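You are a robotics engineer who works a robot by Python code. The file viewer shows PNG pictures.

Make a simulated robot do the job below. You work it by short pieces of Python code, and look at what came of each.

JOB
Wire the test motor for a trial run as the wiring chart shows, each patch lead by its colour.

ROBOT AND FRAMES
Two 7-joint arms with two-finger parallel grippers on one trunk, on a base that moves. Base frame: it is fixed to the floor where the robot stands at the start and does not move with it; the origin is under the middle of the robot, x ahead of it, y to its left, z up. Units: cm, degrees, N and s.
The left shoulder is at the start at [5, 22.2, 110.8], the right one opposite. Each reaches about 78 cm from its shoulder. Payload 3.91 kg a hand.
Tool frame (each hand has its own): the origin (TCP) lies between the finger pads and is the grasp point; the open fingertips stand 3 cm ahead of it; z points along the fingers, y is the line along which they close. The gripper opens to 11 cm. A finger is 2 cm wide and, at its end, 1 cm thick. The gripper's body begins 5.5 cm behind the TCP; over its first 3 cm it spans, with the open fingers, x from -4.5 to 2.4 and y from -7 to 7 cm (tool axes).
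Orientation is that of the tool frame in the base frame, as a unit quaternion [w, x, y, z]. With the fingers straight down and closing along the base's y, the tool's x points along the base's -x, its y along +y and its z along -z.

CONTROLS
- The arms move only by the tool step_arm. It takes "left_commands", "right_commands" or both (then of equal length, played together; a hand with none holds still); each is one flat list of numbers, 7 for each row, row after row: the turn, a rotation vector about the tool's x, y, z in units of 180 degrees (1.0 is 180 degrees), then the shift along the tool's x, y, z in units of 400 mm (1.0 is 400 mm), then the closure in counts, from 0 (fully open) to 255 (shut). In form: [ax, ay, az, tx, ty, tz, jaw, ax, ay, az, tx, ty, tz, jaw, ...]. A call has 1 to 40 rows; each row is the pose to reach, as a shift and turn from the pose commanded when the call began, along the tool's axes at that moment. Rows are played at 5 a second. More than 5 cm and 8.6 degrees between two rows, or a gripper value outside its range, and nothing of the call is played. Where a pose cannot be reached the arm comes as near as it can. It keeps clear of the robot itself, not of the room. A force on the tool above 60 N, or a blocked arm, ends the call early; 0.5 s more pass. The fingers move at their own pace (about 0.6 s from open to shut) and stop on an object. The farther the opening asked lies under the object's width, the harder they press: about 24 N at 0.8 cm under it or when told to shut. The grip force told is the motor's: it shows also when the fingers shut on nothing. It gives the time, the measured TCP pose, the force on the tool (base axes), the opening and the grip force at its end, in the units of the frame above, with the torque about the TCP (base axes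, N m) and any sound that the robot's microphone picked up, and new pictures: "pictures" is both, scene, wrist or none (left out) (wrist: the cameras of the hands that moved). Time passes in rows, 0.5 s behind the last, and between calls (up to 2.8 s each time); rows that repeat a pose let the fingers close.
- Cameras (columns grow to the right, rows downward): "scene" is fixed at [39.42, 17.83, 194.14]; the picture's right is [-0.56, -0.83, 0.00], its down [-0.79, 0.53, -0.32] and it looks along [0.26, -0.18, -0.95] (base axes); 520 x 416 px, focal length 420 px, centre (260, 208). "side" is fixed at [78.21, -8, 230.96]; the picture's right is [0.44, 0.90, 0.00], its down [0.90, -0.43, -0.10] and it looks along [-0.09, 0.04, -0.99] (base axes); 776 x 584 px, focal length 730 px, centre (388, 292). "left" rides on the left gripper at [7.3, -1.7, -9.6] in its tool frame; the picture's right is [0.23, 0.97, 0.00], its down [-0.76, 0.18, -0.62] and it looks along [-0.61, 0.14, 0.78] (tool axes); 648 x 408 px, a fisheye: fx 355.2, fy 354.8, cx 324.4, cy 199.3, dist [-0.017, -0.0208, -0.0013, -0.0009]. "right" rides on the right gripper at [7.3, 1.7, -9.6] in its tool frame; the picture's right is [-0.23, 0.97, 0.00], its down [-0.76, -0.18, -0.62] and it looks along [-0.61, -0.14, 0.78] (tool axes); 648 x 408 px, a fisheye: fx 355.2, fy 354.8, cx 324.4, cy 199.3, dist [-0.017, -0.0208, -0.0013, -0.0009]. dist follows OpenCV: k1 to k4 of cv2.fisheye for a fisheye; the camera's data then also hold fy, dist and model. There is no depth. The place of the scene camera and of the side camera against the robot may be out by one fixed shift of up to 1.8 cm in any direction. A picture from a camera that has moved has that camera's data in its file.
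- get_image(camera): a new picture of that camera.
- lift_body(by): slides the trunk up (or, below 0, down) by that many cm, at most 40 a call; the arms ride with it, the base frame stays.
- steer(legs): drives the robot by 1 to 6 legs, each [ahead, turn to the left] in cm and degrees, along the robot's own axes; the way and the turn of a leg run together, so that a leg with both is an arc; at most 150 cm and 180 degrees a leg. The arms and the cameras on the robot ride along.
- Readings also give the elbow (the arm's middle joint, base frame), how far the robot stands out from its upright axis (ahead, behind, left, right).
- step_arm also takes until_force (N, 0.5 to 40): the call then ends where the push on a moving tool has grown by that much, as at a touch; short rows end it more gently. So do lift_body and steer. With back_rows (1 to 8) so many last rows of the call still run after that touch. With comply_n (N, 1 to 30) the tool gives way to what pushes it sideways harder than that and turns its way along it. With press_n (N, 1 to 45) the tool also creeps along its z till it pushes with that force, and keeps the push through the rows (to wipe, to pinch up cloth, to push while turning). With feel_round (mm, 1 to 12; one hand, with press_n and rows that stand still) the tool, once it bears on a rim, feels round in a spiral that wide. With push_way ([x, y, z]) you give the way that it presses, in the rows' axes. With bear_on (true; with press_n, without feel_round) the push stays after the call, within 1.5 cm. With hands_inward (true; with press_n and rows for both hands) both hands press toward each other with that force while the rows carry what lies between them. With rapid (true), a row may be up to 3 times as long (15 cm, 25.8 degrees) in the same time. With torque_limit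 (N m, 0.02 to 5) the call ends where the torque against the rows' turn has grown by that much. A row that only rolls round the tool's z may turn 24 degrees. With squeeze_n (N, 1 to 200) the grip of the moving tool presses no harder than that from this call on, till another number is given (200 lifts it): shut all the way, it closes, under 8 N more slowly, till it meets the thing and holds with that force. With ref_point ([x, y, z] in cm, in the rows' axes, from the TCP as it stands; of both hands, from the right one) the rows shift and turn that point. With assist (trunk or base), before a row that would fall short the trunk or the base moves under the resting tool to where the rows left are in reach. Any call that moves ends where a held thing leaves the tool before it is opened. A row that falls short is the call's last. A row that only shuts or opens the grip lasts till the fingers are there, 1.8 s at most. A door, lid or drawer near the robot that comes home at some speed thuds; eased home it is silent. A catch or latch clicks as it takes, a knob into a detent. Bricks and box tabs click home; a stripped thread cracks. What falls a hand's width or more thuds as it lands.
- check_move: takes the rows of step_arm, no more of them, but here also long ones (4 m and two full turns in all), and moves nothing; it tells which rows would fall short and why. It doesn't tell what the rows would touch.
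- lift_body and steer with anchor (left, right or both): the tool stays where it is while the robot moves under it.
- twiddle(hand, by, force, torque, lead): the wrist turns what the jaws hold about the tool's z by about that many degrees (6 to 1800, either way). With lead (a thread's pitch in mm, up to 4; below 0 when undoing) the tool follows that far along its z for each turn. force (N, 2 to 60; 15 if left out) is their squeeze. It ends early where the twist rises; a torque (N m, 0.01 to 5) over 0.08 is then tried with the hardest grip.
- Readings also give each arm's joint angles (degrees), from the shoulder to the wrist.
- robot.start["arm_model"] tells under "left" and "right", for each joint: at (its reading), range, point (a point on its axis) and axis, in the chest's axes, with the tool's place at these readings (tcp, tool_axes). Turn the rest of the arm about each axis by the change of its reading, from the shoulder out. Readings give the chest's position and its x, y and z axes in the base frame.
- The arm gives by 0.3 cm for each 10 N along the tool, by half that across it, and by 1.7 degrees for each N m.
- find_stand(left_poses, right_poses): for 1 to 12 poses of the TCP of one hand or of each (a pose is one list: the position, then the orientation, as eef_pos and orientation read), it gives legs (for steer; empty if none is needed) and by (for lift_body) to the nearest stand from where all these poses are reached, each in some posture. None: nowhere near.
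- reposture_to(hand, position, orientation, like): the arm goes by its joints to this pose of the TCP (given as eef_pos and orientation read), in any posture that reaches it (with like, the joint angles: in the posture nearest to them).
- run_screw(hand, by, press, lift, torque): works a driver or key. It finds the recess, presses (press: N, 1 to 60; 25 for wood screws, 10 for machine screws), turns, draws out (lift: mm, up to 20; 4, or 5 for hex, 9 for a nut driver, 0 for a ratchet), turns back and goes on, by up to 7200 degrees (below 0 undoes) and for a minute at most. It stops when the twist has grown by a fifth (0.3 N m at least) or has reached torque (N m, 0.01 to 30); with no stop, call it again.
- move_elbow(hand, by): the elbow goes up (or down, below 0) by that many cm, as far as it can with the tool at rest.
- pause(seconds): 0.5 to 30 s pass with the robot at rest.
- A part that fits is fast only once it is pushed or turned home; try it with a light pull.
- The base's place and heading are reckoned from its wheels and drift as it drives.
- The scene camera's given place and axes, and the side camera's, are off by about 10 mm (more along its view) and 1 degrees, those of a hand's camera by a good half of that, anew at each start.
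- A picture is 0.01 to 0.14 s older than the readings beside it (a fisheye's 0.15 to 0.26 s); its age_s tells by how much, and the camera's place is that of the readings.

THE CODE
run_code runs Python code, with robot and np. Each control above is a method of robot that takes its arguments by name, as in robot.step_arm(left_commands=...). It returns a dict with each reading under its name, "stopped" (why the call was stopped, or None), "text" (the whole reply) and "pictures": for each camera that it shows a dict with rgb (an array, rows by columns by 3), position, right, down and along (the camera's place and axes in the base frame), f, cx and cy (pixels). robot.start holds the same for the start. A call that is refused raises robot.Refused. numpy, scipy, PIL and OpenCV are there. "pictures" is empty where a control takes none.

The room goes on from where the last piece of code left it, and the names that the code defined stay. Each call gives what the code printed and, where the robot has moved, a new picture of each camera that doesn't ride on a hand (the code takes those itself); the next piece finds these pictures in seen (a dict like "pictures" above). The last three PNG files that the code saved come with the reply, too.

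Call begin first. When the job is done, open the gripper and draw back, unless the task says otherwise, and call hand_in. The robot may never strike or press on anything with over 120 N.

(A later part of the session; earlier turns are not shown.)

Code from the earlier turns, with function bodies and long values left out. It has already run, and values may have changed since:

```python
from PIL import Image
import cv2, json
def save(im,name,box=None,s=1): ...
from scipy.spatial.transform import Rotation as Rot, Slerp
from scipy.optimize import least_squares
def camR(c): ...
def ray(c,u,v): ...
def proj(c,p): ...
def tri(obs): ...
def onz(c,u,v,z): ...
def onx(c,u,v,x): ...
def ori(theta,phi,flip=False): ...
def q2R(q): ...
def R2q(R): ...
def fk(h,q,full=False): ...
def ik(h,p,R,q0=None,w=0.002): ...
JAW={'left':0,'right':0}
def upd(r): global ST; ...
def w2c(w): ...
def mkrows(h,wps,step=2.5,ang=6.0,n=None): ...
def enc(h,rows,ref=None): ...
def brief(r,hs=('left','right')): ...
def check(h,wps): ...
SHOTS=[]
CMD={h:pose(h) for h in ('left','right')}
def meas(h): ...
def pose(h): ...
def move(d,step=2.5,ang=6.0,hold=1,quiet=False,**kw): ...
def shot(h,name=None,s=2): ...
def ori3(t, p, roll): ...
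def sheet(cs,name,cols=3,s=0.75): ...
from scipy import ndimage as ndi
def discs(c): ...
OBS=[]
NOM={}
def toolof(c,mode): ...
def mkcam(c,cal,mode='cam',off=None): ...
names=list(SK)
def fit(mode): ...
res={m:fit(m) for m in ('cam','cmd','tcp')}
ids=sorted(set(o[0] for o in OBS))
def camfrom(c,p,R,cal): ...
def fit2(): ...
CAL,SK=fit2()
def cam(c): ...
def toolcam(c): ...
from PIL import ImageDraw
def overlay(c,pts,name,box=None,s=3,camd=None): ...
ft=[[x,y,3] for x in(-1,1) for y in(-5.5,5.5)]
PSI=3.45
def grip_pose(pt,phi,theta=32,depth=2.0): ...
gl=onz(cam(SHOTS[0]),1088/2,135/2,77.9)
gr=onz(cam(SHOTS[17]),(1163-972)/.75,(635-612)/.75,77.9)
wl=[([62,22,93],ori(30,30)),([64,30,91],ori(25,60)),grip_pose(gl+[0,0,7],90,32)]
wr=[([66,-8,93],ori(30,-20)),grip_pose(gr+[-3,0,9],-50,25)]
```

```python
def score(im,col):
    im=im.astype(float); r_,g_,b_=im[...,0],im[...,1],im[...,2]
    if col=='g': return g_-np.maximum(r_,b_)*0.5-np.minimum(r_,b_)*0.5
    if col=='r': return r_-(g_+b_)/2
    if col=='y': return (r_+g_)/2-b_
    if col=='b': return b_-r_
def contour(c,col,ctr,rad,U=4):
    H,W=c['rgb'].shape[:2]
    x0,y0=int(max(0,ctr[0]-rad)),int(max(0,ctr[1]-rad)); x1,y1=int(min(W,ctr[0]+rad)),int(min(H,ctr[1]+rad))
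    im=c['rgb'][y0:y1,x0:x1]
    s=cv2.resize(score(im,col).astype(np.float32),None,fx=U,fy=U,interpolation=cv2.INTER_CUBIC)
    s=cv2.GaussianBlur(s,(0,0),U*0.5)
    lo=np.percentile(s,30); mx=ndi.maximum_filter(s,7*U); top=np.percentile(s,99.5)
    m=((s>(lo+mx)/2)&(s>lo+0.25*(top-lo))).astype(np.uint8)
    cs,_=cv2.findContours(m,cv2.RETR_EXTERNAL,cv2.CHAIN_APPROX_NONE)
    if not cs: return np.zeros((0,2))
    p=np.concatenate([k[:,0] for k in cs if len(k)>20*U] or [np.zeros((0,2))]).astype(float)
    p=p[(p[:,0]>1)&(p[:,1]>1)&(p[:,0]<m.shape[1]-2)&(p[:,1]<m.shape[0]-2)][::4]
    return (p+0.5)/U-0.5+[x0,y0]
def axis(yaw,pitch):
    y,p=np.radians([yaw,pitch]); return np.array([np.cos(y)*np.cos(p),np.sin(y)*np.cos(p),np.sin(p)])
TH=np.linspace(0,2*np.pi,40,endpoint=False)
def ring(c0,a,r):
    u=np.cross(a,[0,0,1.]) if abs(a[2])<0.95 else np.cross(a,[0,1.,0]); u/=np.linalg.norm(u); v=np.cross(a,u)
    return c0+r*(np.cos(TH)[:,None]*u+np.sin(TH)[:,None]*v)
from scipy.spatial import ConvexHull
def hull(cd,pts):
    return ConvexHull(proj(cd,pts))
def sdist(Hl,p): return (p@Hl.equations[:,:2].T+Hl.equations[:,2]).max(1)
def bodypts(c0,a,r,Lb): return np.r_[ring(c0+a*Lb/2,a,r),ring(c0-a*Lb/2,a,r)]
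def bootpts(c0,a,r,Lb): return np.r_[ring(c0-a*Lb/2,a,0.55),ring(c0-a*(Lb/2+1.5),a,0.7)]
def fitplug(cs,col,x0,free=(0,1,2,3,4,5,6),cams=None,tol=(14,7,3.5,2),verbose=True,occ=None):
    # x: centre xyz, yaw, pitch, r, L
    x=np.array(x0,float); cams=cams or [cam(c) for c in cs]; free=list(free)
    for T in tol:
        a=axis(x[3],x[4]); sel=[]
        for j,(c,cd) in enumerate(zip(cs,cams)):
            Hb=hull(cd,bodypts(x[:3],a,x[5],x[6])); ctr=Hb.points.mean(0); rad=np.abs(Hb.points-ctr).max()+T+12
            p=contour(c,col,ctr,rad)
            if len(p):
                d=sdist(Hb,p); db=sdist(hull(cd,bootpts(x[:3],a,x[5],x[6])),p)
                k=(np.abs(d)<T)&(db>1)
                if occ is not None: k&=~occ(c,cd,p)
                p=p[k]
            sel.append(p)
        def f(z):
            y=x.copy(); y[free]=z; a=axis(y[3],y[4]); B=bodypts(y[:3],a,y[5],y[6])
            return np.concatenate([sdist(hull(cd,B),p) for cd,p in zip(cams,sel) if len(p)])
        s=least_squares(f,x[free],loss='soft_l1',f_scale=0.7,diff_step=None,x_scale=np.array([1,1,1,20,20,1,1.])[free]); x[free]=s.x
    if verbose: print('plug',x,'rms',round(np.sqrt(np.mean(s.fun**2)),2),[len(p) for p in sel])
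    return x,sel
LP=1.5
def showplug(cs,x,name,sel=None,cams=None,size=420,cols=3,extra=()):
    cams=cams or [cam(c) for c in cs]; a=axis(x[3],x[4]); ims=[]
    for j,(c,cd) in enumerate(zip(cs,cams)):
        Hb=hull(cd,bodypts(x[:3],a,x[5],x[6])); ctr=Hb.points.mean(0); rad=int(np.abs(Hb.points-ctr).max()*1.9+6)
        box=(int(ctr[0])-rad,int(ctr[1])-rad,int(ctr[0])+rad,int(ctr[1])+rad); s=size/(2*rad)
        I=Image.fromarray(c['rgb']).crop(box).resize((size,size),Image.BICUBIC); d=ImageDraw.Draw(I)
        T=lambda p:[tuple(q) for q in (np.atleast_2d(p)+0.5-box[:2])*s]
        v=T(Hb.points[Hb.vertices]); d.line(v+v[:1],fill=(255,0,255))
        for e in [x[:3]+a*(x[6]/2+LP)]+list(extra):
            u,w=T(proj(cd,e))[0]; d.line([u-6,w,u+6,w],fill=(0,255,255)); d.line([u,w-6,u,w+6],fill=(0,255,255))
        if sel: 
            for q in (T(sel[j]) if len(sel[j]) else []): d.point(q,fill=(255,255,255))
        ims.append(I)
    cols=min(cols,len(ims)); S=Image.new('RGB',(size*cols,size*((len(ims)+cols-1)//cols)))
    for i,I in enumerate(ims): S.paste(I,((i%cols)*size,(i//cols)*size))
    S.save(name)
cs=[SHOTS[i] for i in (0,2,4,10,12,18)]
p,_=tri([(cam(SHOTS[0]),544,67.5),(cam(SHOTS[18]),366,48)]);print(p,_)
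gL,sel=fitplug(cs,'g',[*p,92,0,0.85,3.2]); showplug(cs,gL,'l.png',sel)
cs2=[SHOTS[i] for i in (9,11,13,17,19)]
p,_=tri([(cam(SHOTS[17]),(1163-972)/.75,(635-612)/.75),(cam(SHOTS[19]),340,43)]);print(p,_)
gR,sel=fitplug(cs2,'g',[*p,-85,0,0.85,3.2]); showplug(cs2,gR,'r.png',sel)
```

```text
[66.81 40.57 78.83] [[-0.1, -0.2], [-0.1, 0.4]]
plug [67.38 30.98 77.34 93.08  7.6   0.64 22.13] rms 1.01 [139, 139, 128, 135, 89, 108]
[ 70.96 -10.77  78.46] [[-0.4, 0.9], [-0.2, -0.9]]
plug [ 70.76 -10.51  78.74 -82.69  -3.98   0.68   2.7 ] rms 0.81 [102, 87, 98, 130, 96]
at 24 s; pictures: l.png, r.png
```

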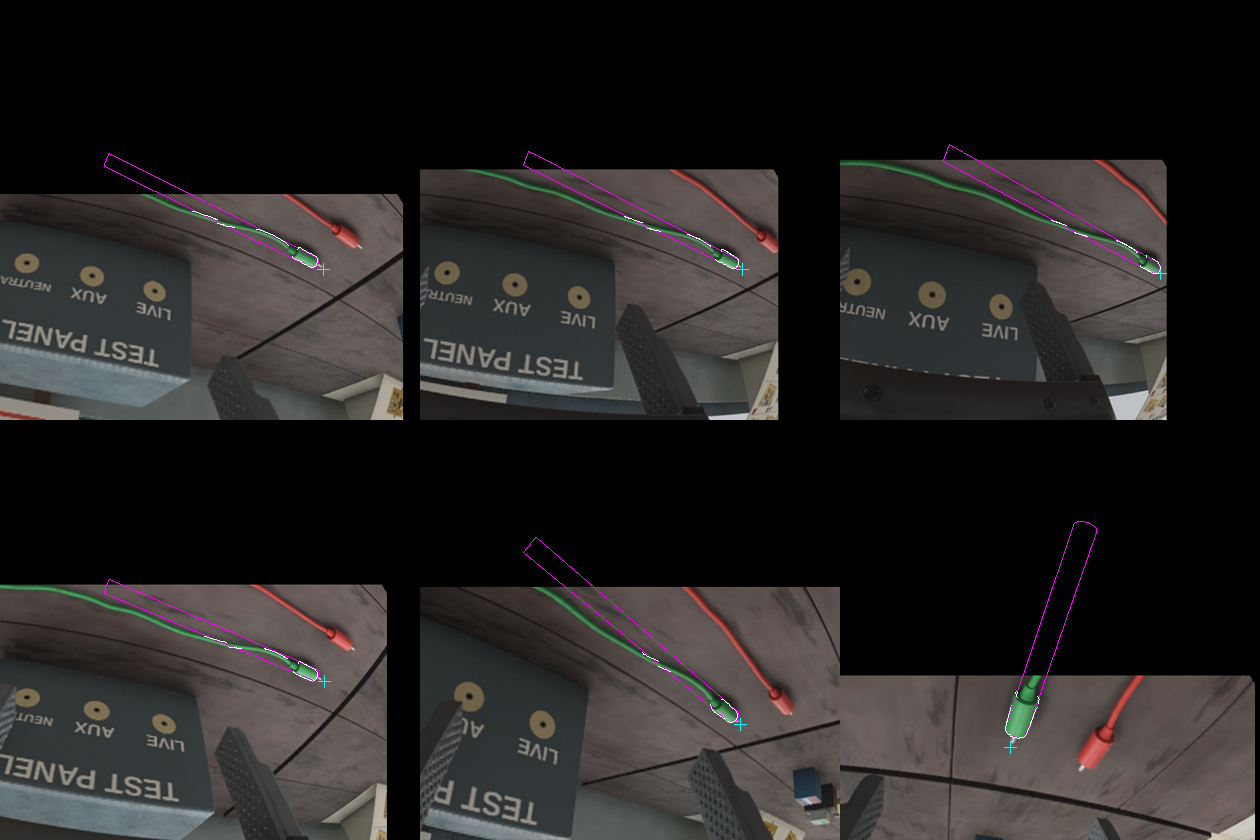

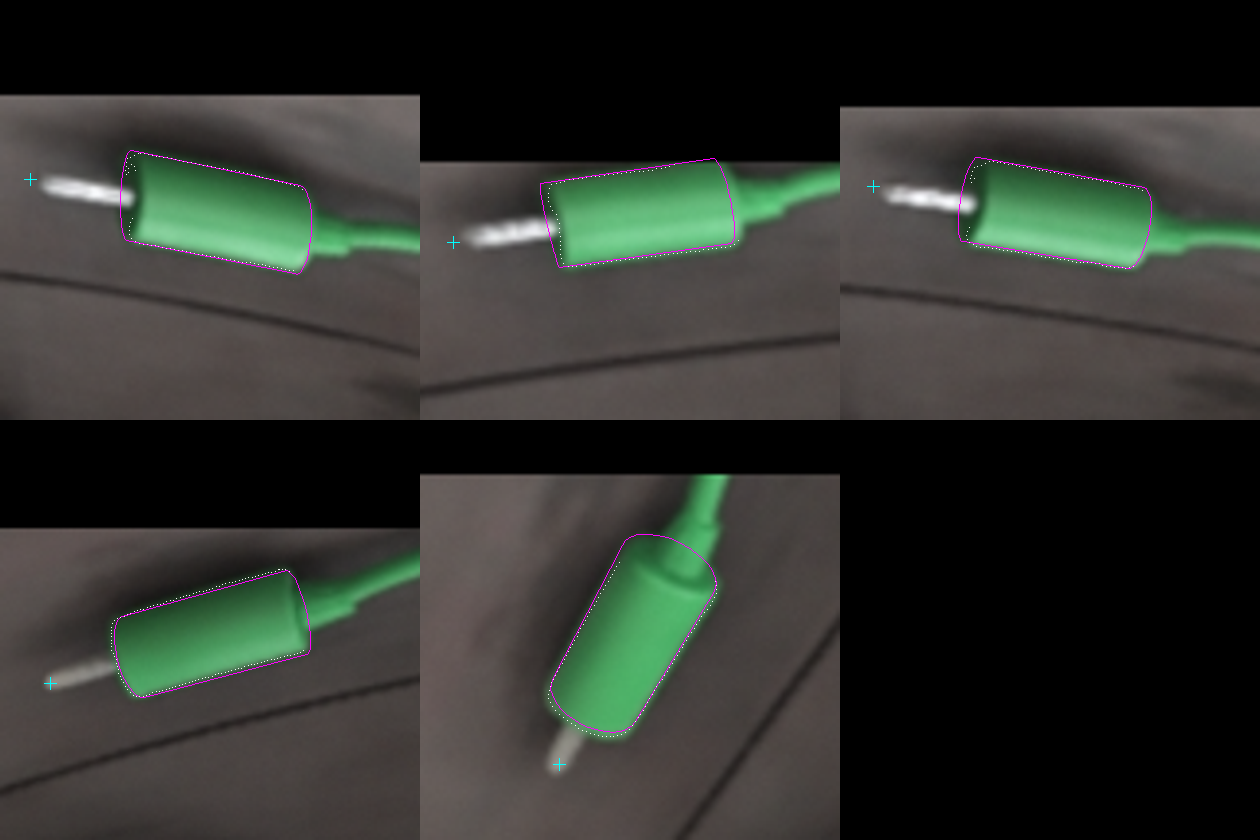

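```python
RB,LB=0.7,2.6
gL,sel=fitplug(cs,'g',[66.81,40.57,78.8,92,0,RB,LB],free=(0,1,2,3),tol=(6,3,2)); showplug(cs,gL,'l.png',sel)
gR,sel=fitplug(cs2,'g',[70.8,-10.5,78.8,-84,0,RB,LB],free=(0,1,2,3),tol=(6,3,2))
n_=axis(PSI,0)
def onplane(cd,u,v,p0,n):
    o,d=ray(cd,u,v); return o+d*((p0-o)@n)/(d@n)
c=cam(SHOTS[0])
for nm,u,v,k in [('panel TL',840,395,'AUX'),('panel BL',843,147,'AUX'),('panel BR',437,57,'AUX'),('cap TR',53,205,'IN'),('cap TL',262,228,'IN'),('cap BL',345,45,'IN')]: print(nm,onplane(c,u/2,v/2,SK[k],n_))
c=cam(SHOTS[1])
for nm,u,v,k in [('mot TL',783,245,'RUN'),('mot BL',735,58,'RUN'),('mot BR',350,152,'RUN'),('cap TR',912,228,'IN'),('cap BR',862,38,'IN')]: print(nm,onplane(c,u/2,v/2,SK[k],n_))
tc=toolcam(SHOTS[0])
for u,v in [(133,690),(1155,745),(200,523),(1108,628),(92,610),(120,545)]: print((u,v),onplane(tc,u/2,v/2,np.array([2.4,0,0]),np.array([1.,0,0])),onplane(tc,u/2,v/2,np.array([0,0,-5.5]),np.array([0,0,1.])))
save(seen['side'],'a.png',(300,180,640,400),4)
```

```text
plug [66.89 40.51 78.77 93.93  0.    0.7   2.6 ] rms 0.82 [52, 57, 57, 56, 49, 115]
plug [ 70.78 -10.55  78.72 -85.74   0.     0.7    2.6 ] rms 0.8 [100, 79, 97, 126, 100]
panel TL [75.21 31.66 91.02]
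panel BL [75.21 31.75 78.28]
panel BR [76.39 12.16 78.49]
cap TR [77.42 -4.87 88.66]
cap TL [76.68  7.4  88.55]
cap BL [76.67  7.53 78.4 ]
mot TL [ 77.86 -11.52  88.65]
mot BL [ 77.85 -11.36  78.81]
mot BR [ 78.98 -30.15  78.52]
cap TR [77.51 -6.41 88.83]
cap BR [77.45 -5.37 78.64]
(133, 690) [ 2.4  -5.31 -7.71] [-3.89 -8.96 -5.5 ]
(1155, 745) [ 2.4   5.17 -7.65] [-3.48 13.27 -5.5 ]
(200, 523) [ 2.4  -5.35 -5.79] [ 1.99 -5.6  -5.5 ]
(1108, 628) [ 2.4   5.12 -5.83] [ 1.93  5.76 -5.5 ]
(92, 610) [ 2.4  -6.07 -7.11] [-1.05 -8.56 -5.5 ]
(120, 545) [ 2.4  -6.11 -6.31] [ 1.07 -7.08 -5.5 ]
at 24 s; pictures: l.png, a.png
```

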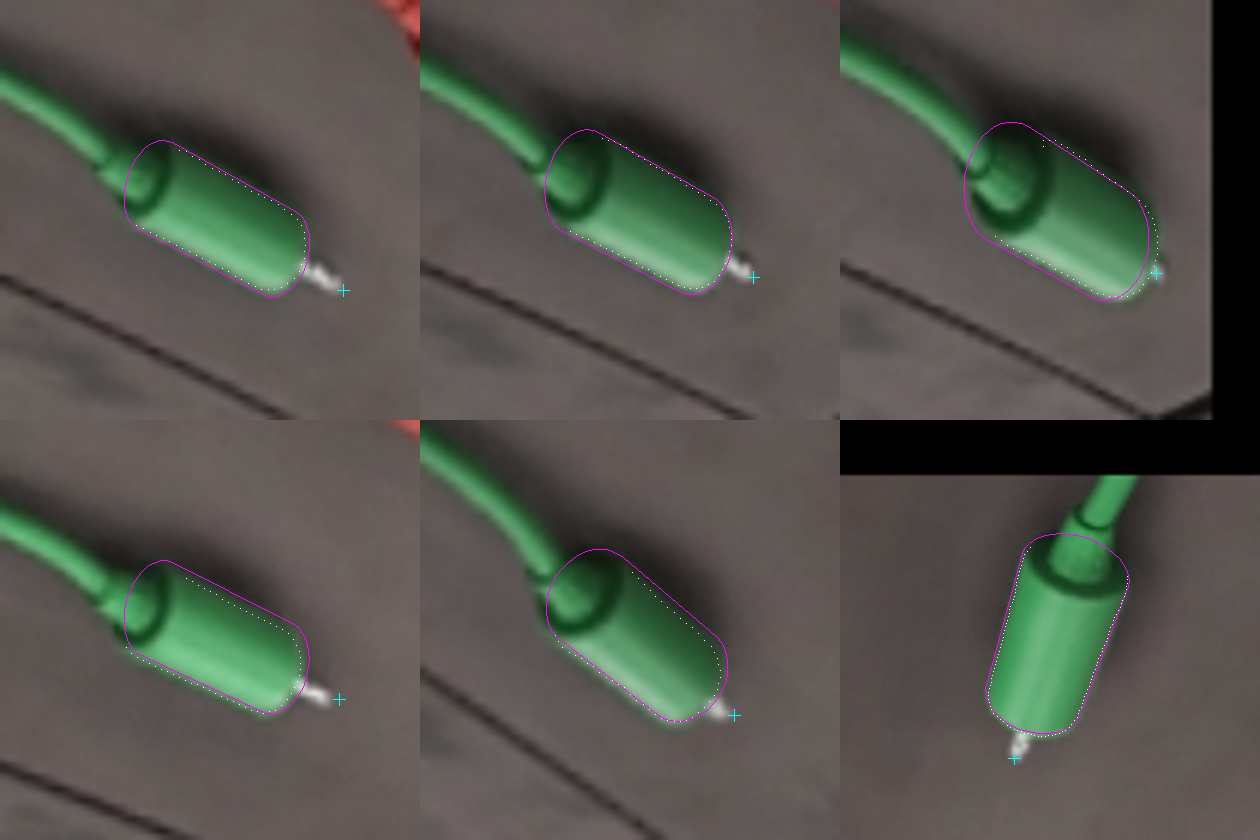

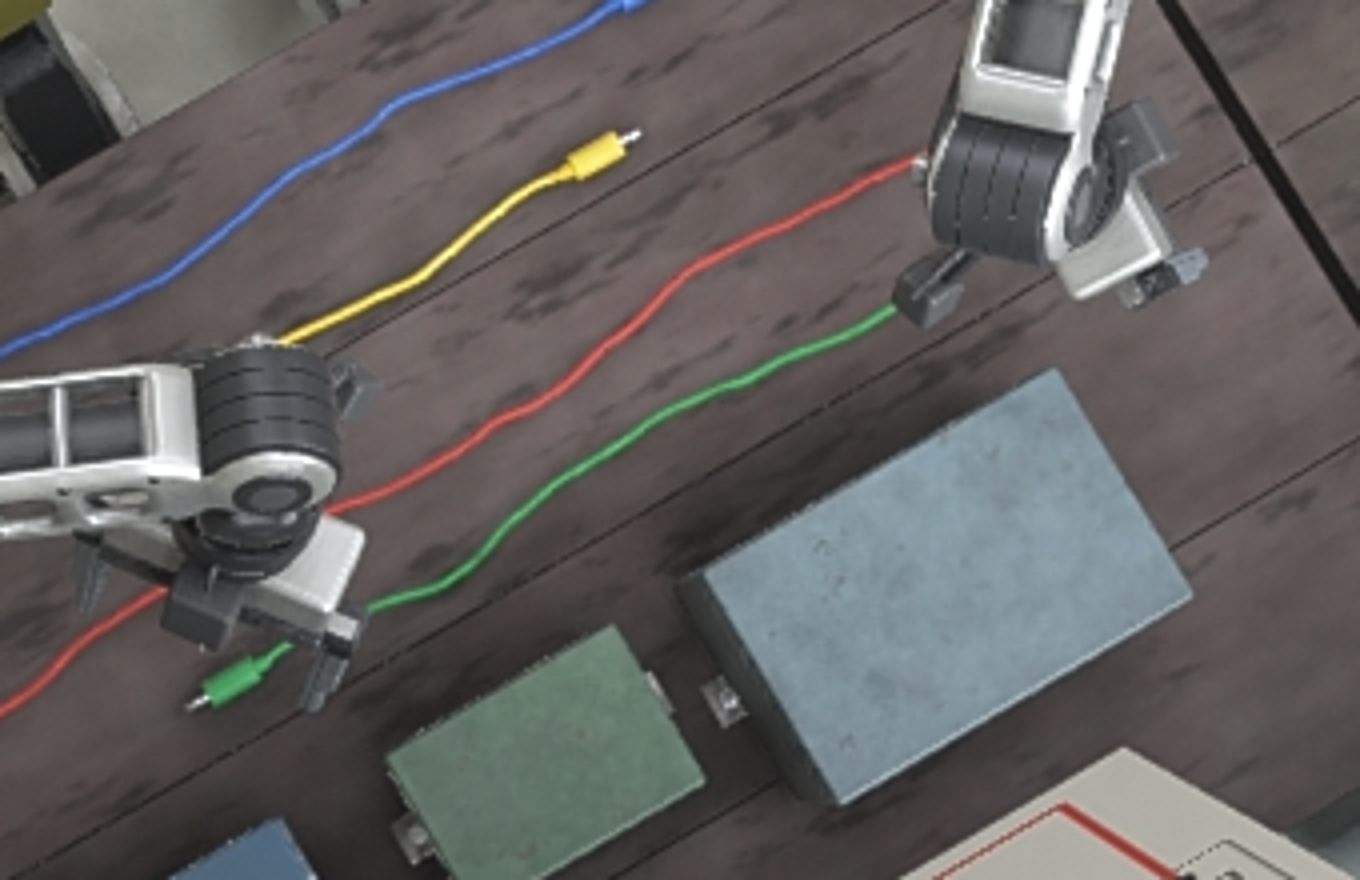

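```python
THETA=24; DEPTH=2.79; ZP=78.75
def resync(h):
    CMD[h]=meas(h)
def fine(h,p,R,n=1,hold=2):
    # move to p,R with the measured error of the present pose taken out
    for i in range(n):
        resync(h); r=move({h:(p,R)},step=1.0,ang=4,hold=hold,quiet=True)
    pm,Rm=meas(h); print('fine err',pm-p,np.degrees(Rot.from_matrix(R.T@Rm).as_rotvec()),'F',r[h+'_contact_force'])
    return r
JAW['left']=w2c(3.6)
p,R=grip_pose(gL[:3]+[0,0,2.2],gL[3],THETA,DEPTH)
r=move({'left':(p,R),'right':([62,-4,95],ori(25,-10))},hold=3)
a=shot('left','l.png')
x,sel=fitplug([a],'g',gL,free=(0,1,3),tol=(6,3,2)); showplug([a],x,'a.png',sel,size=700)
```

```text
l t 26.1 pos [66.92, 39.58, 83.71] F [1.0, 0.5, 0.7] M [0.02, 0.02, -0.03] w 3.56 g 0.0 q [84.2, 39.1, -100.5, 80.5, -110.6, 91.5, -47.2] elb [43.79, 46.88, 108.28]
r t 26.1 pos [61.82, -3.91, 94.86] F [-1.2, 0.1, 0.9] M [-0.01, 0.01, -0.04] w 11.0 g 0.1 q [82.0, 37.3, -79.4, 121.9, -117.8, 101.2, -85.4] elb [51.45, -30.99, 108.02]
  >> left joints allow a turn about the tool's z of: [120.0, -240.0] | right joints allow a turn about the tool's z of: [260.0, -90.0]
  err left [-0.05  0.2   0.19] [ 0.31 -0.41  0.21]
  err right [-0.18  0.09 -0.14] [-0.03 -0.28 -0.11]
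plug [66.82 40.66 78.77 94.03  0.    0.7   2.6 ] rms 0.54 [116]
at 26 s; pictures: scene, side, l.png, a.png
```

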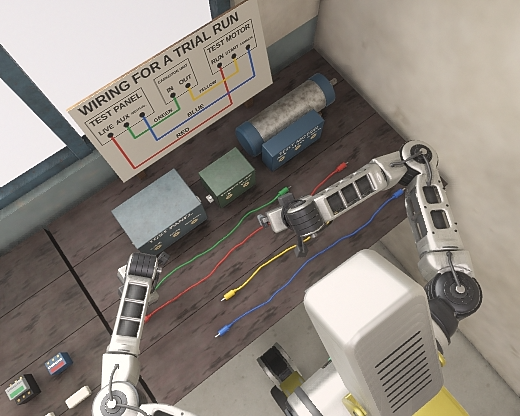

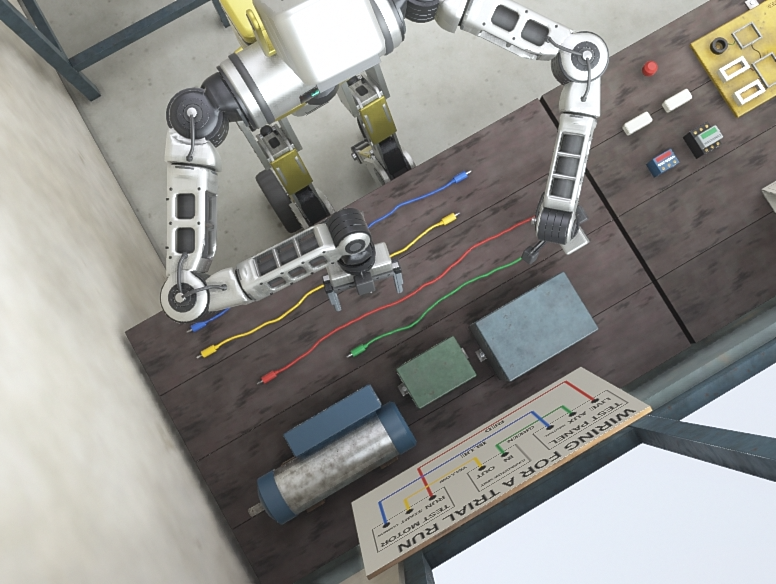

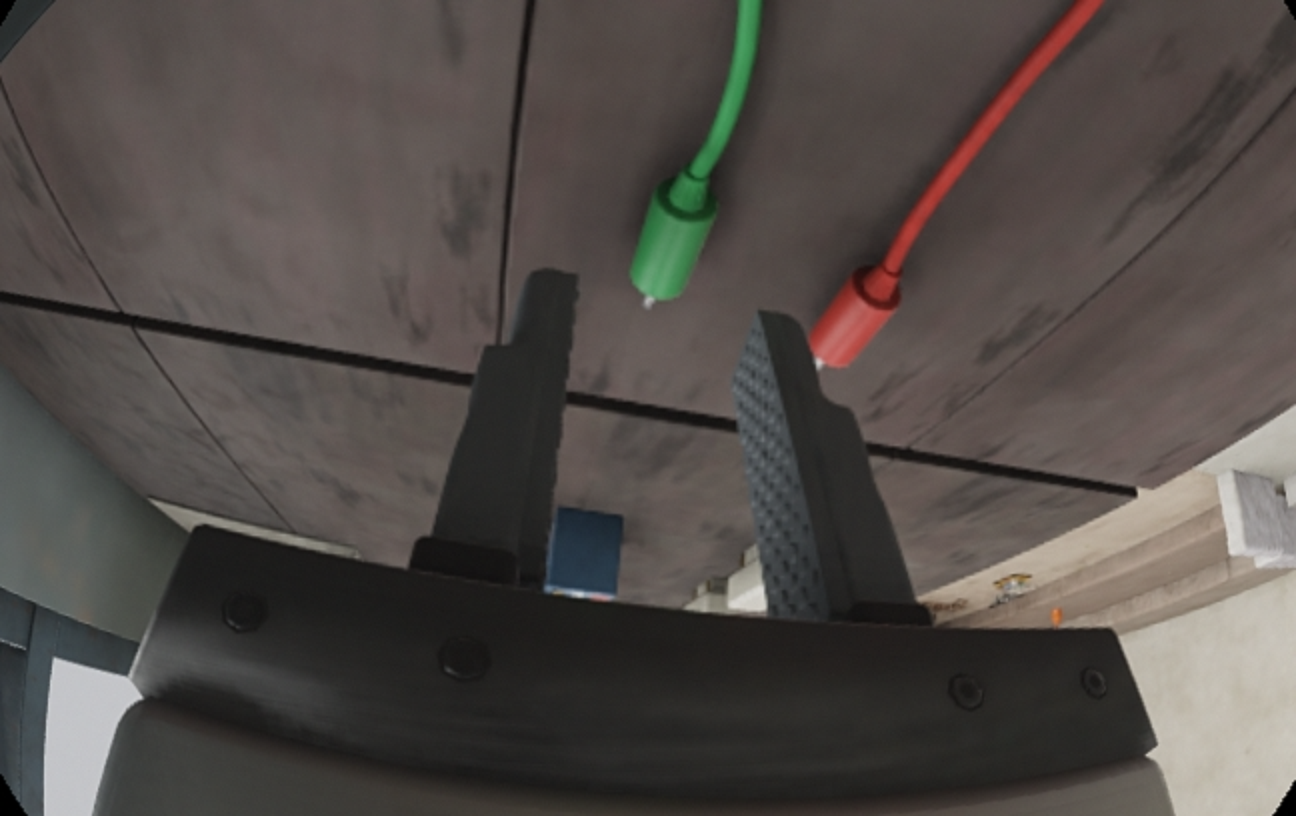

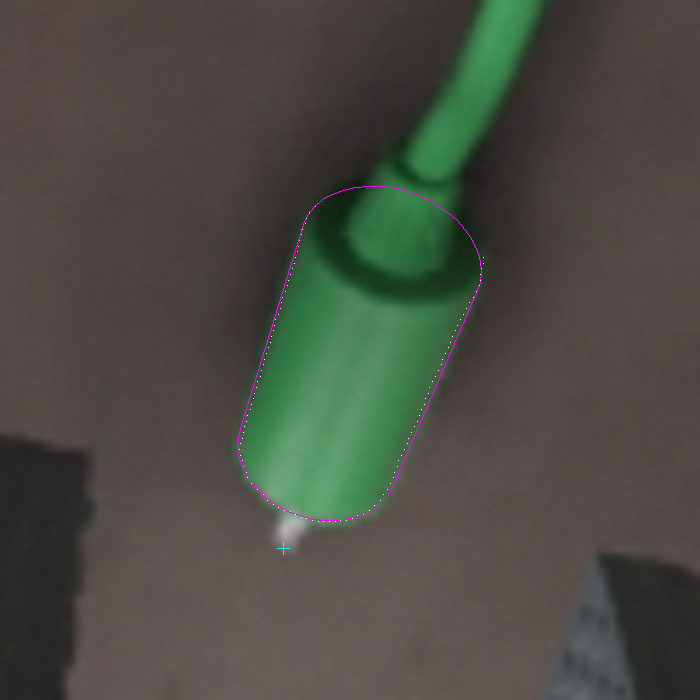

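```python
gL[:2]=[66.85,40.6]
p,R=grip_pose(gL[:3],gL[3],THETA,DEPTH); print(p)
fine('left',p+[0,0,0.7],R)
r=move({'left':(p+[0,0,-0.5],R)},step=0.1,hold=0,until_force=3)
pm,Rm=meas('left'); print('lowest corner',pm+Rm@np.array([1,0,3]))
a=shot('left','l.png')
```

```text
[66.93 39.47 81.32]
fine err [ 0.04 -0.07  0.  ] [-0.1   0.07 -0.11] F [0.1, 0.6, -0.1]
l t 29.8 pos [67.07, 39.32, 81.15] F [-0.2, 0.3, 0.6] M [0.0, -0.01, 0.01] w 3.56 g 0.0 q [81.5, 37.5, -101.0, 77.5, -111.3, 88.9, -47.0] elb [44.23, 46.1, 107.31]
STOPPED stopped in row 11 (left hand): the force on the tool changed by as much as was asked; the commanded pose now lies on the row's line, as far along as the tool got
  >> left joints allow a turn about the tool's z of: [120.0, -240.0] | stopped in row 11 (left hand): the force on the tool changed by as much as was asked; the commanded pose now lies on the row's line, as far along as the tool got
  err left [ 0.14 -0.15  0.33] [-0.07  0.07  0.05]
lowest corner [67.04 39.62 78.  ]
at 30 s; pictures: scene, side, l.png
```

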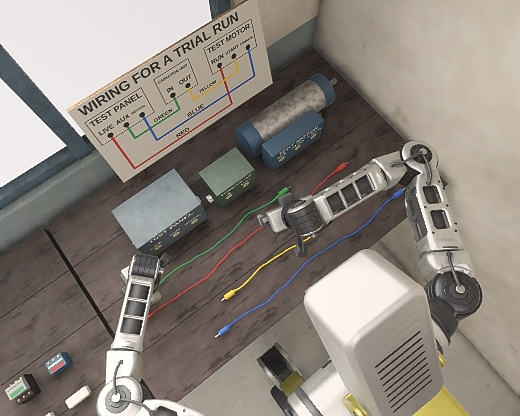

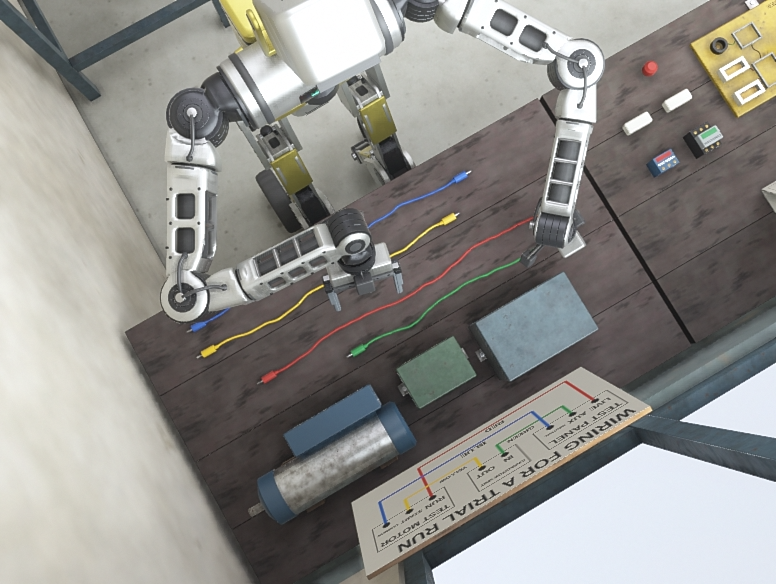

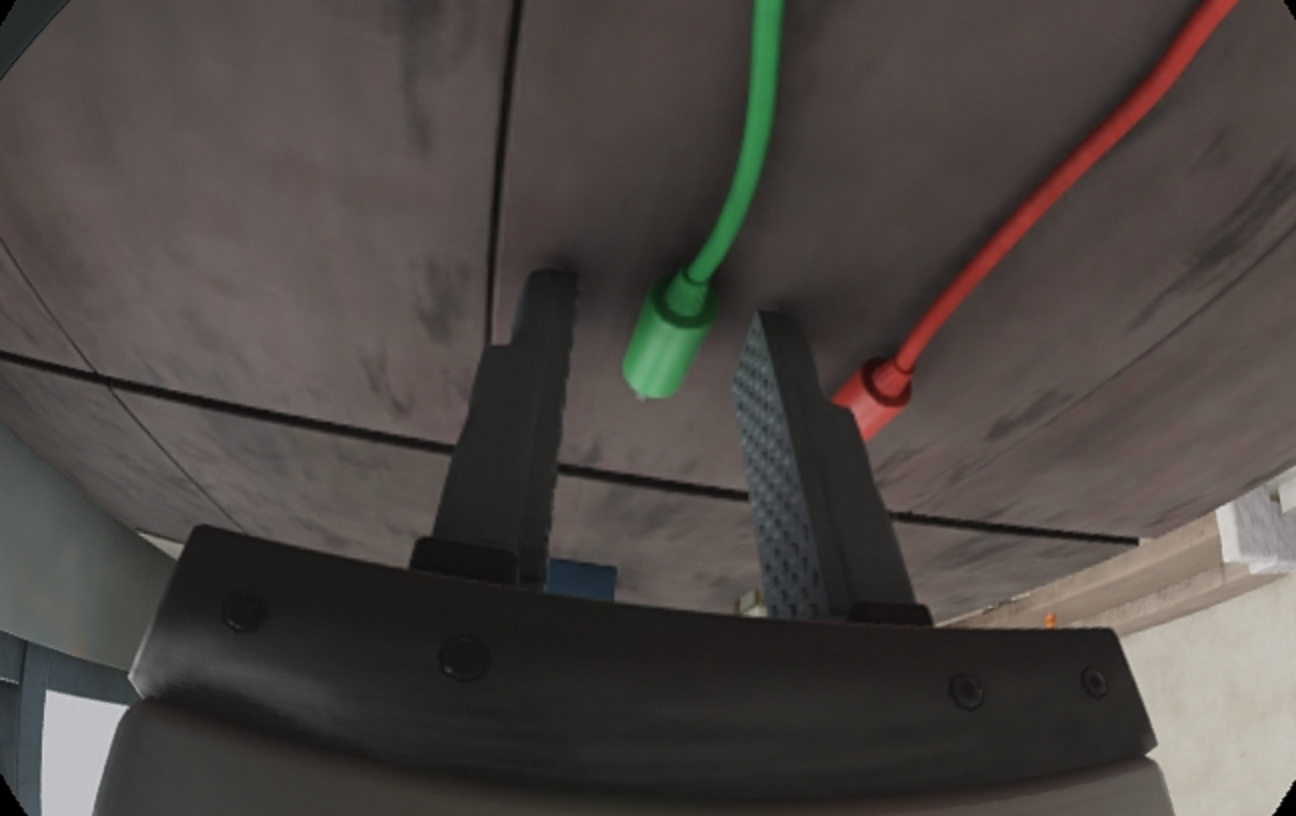

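```python
def jaw(h,w,n=3,**kw):
    JAW[h]=w2c(w) if w>0 else 255.
    r=move({h:CMD[h]},hold=n-1,quiet=True,**kw); brief(r,[h]); return r
ZG=81.24
resync('left'); move({'left':([66.95,39.4,ZG],R)},hold=1,quiet=True)
a0=shot('left')
x0,_=fitplug([a0],'g',gL,free=(0,1,3),tol=(6,3,2))
jaw('left',1.9,2)
r=jaw('left',0,5)
a1=shot('left'); G0=meas('left')
r=move({'left':(CMD['left'][0]+[0,0,4],R)},step=1,hold=2)
a2=shot('left','l.png')
S=Image.new('RGB',(1500,600))
for i,c in enumerate((a0,a1,a2)): S.paste(Image.fromarray(c['rgb']).crop((280,110,380,230)).resize((500,600),Image.BICUBIC),(500*i,0))
S.save('a.png')
```

```text
plug [66.74 40.6  78.77 94.15  0.    0.7   2.6 ] rms 0.77 [113]
l t 31.0 pos [66.93, 39.55, 81.13] F [-0.2, 0.2, 0.6] M [0.01, -0.01, -0.01] w 1.87 g 0.0 q [81.6, 38.0, -101.0, 78.1, -111.4, 89.0, -46.9] elb [44.09, 46.37, 107.18]
  >> left joints allow a turn about the tool's z of: [120.0, -240.0]
l t 32.4 pos [66.93, 39.55, 81.12] F [-0.1, 0.1, 0.1] M [-0.04, 0.0, 0.0] w 1.29 g 24.7 q [81.6, 38.0, -101.0, 78.1, -111.4, 89.0, -46.9] elb [44.09, 46.37, 107.18]
  >> left joints allow a turn about the tool's z of: [120.0, -240.0]
l t 33.7 pos [66.81, 39.45, 85.26] F [-0.3, 0.2, -0.7] M [-0.05, -0.02, 0.01] w 1.29 g 23.8 q [85.6, 39.6, -99.4, 81.2, -109.4, 93.5, -47.5] elb [43.72, 47.08, 109.0]
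  >> left joints allow a turn about the tool's z of: [120.0, -230.0]
  err left [-0.14  0.05  0.02] [-0.1   0.07 -0.11]
at 34 s; pictures: scene, side, l.png, a.png
```

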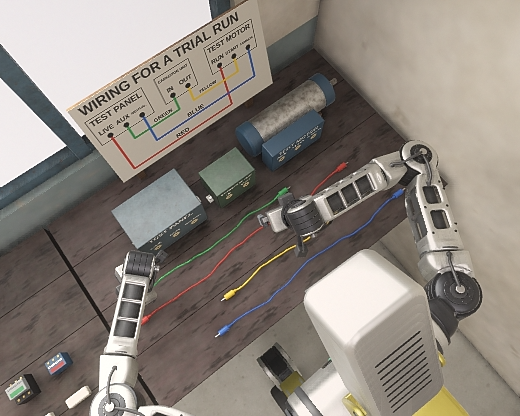

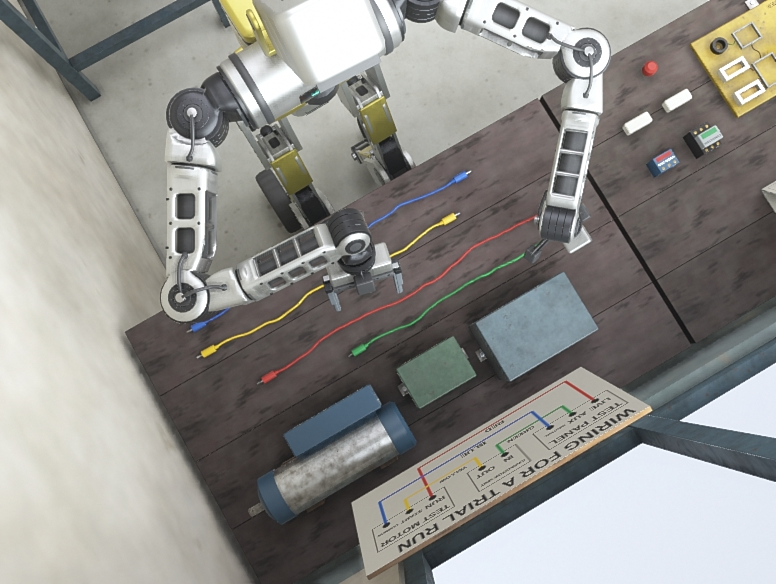

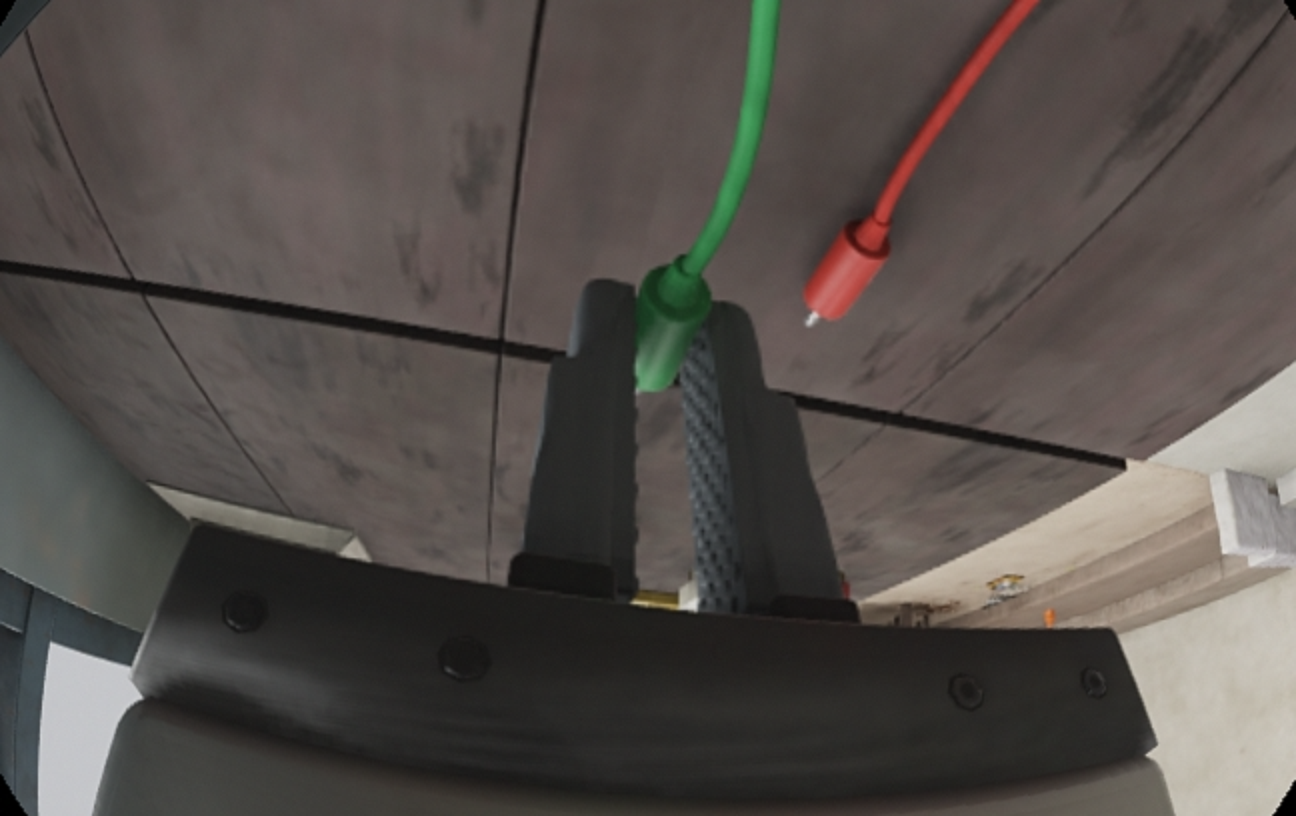

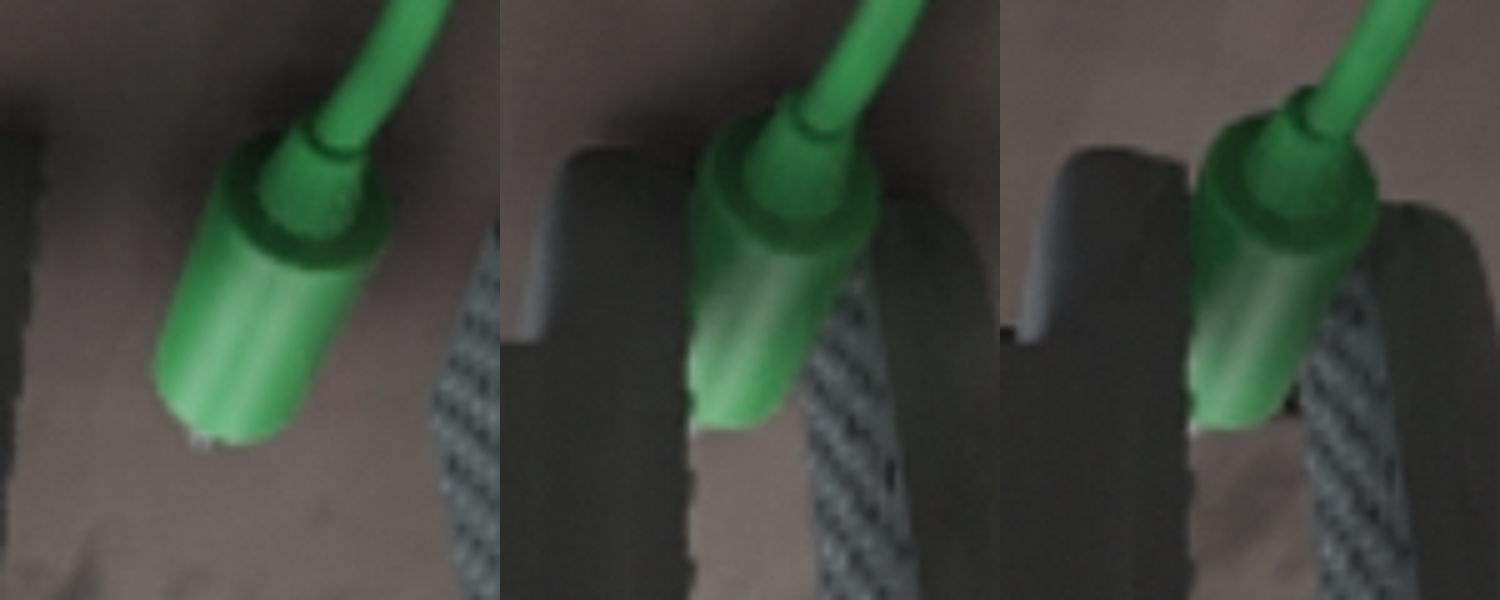

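```python
# plug in tool frame (nominal from the grasp)
def intool(x,G):
    p,R=G; return R.T@(x[:3]-p), R.T@axis(x[3],x[4])
pc,pa=intool(x0,G0); print(pc,pa)
pc[1]=0; pa[1]=0; pa/=np.linalg.norm(pa)
def insert_pose(k,gap,pc,pa):
    # tool pose so that the plug axis lies on the socket normal, the pin tip 'gap' before the face
    th=np.degrees(np.arctan2(pa[2],-pa[0])); yw=np.degrees(np.arcsin(pa[1]))
    R=ori(th,PSI-yw); tip=pc+pa*(LB/2+LP)
    return SK[k]-n_*gap-R@tip,R
pI,RI=insert_pose('AUX',3.0,pc,pa); print(pI)
wl=[([66,36,88],ori(24,75)),([66,28,88],ori(24,35)),(pI,RI)]
wr=[([64,2,94],ori(28,30)),([68,7,91],ori(32,62))]
check('left',wl);check('right',wr)
r=move({'left':wl},step=1.5,ang=5,hold=2)
r=move({'right':wr},hold=3)
a=shot('left','l.png');b=shot('right','r.png')
```

```text
[-0.02  0.11  2.58] [-0.91  0.    0.41]
[68.95 21.53 85.45]
every row is in reach
every row is in reach
l t 38.2 pos [69.16, 21.69, 85.45] F [-0.5, 0.4, 0.4] M [-0.02, 0.01, -0.03] w 1.29 g 24.2 q [87.0, 33.5, -101.8, 98.3, -117.7, 67.6, -108.9] elb [45.82, 44.58, 109.1]
  >> left joints allow a turn about the tool's z of: [70.0, -320.0]
  err left [0.21 0.16 0.  ] [ 0.24 -0.19 -0.12]
r t 41.5 pos [68.09, 7.08, 90.88] F [0.2, 0.3, 0.7] M [-0.04, 0.02, -0.03] w 11.0 g 0.1 q [77.3, 32.0, -81.6, 99.5, -106.2, 61.7, -169.3] elb [52.18, -28.33, 105.84]
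  >> right joints allow a turn about the tool's z of: [360.0, 0.0]
  err right [ 0.09  0.08 -0.12] [ 0.09 -0.03 -0.18]
at 42 s; pictures: scene, side, l.png, r.png
```

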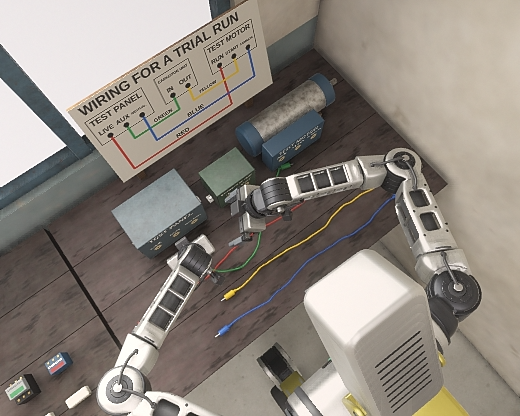

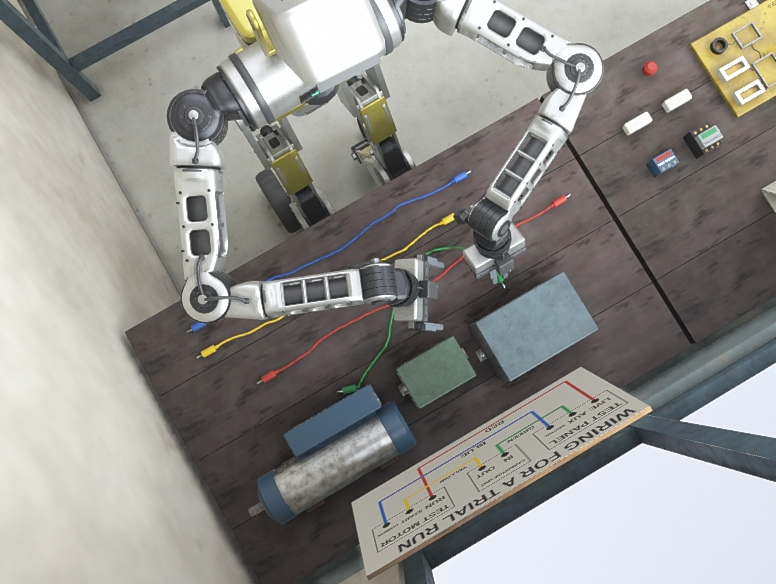

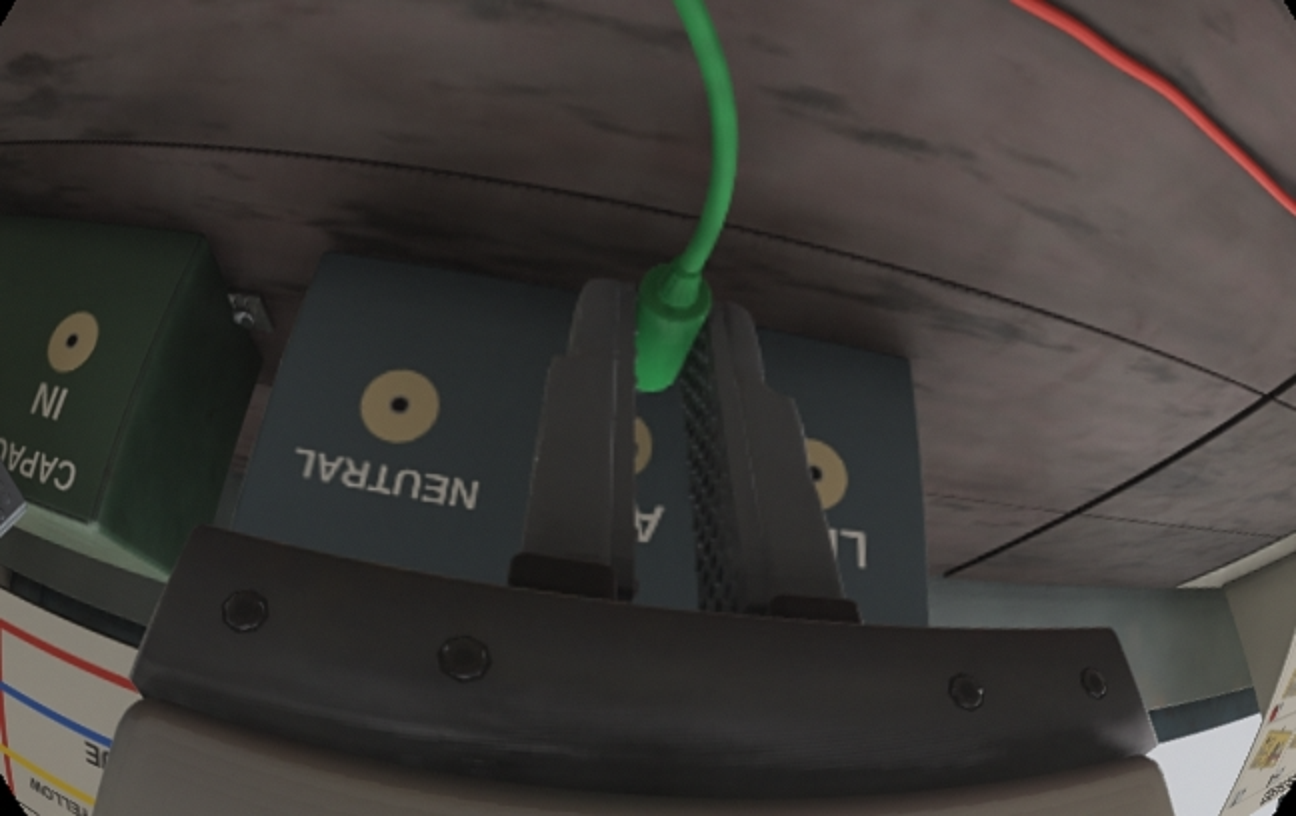

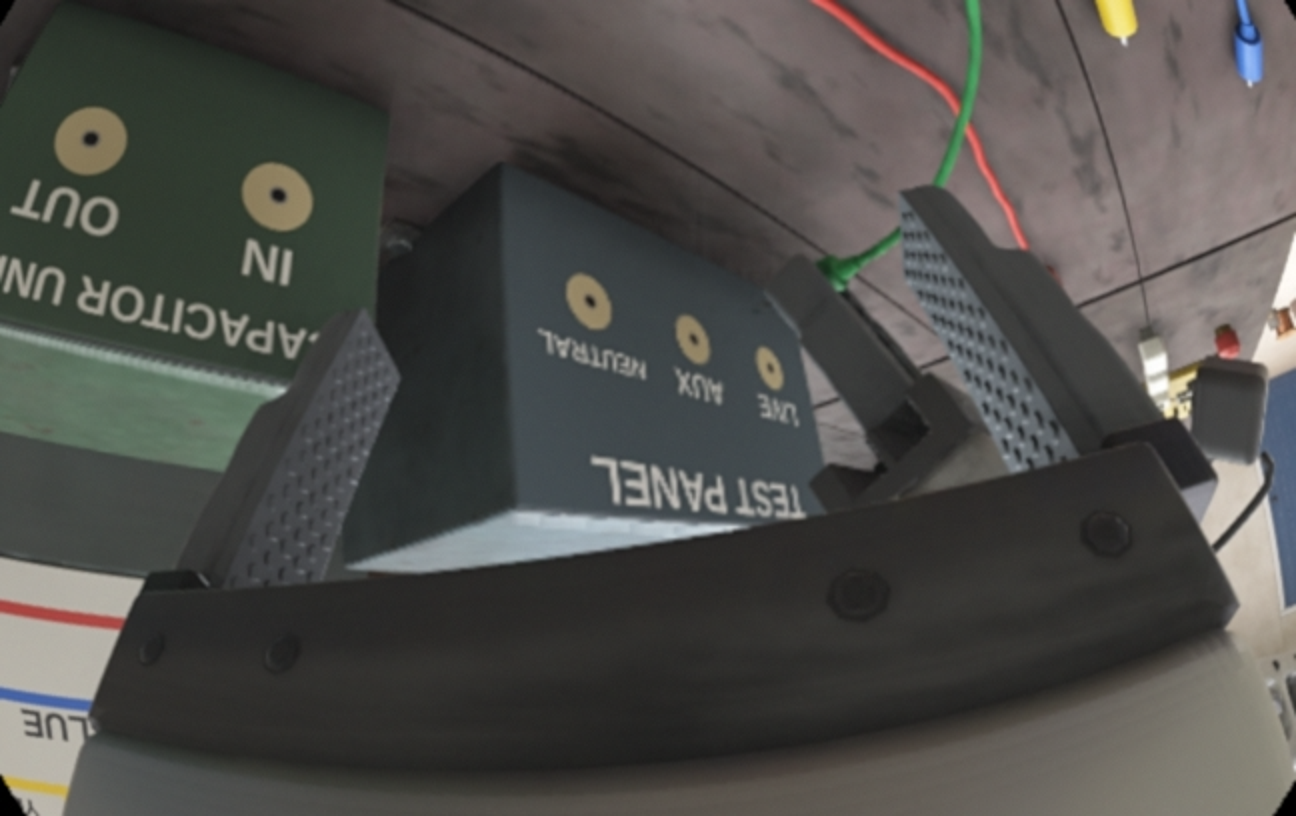

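```python
wr=[([68,7,97],ori(25,62)),([75,9,96.5],ori(15,66))]
check('right',wr)
r=move({'right':wr},hold=3)
b=shot('right','r.png')
pm,Rm=meas('left'); 
def xof(h,pc,pa):
    pm,Rm=meas(h); a=Rm@pa; return np.array([*(pm+Rm@pc),np.degrees(np.arctan2(a[1],a[0])),np.degrees(np.arcsin(a[2])),RB,LB])
xx=xof('left',pc,pa);print(xx)
showplug([b,a],xx,'a.png',size=700)
```

```text
right hand would fall short: row 3, 4 (row 3: joint 7 at its end (1 is at the shoulder); short by 2.3 cm and 3.0 degrees; another posture of the arm reaches the last pose; with assist the robot looks for a place from which the rows are in reach)
r t 42.8 pos [69.33, 7.41, 96.85] F [0.0, 0.1, 0.8] M [0.01, 0.0, 0.03] w 11.0 g 0.0 q [93.9, 26.0, -89.7, 90.5, -89.9, 69.0, -172.4] elb [53.67, -25.37, 113.05]
  >> right hand out of reach, approached as far as the arm can: row 4 (row 4: joint 7 at its end (1 is at the shoulder); short by 1.1 cm and 2.0 degrees) | right joints allow a turn about the tool's z of: [340.0, 0.0]
  err right [-5.67 -1.59  0.35] [ 1.4  -8.16  3.01]
[70.24 21.77 83.06  3.59  0.08  0.7   2.6 ]
at 43 s; pictures: scene, side, r.png, a.png
```

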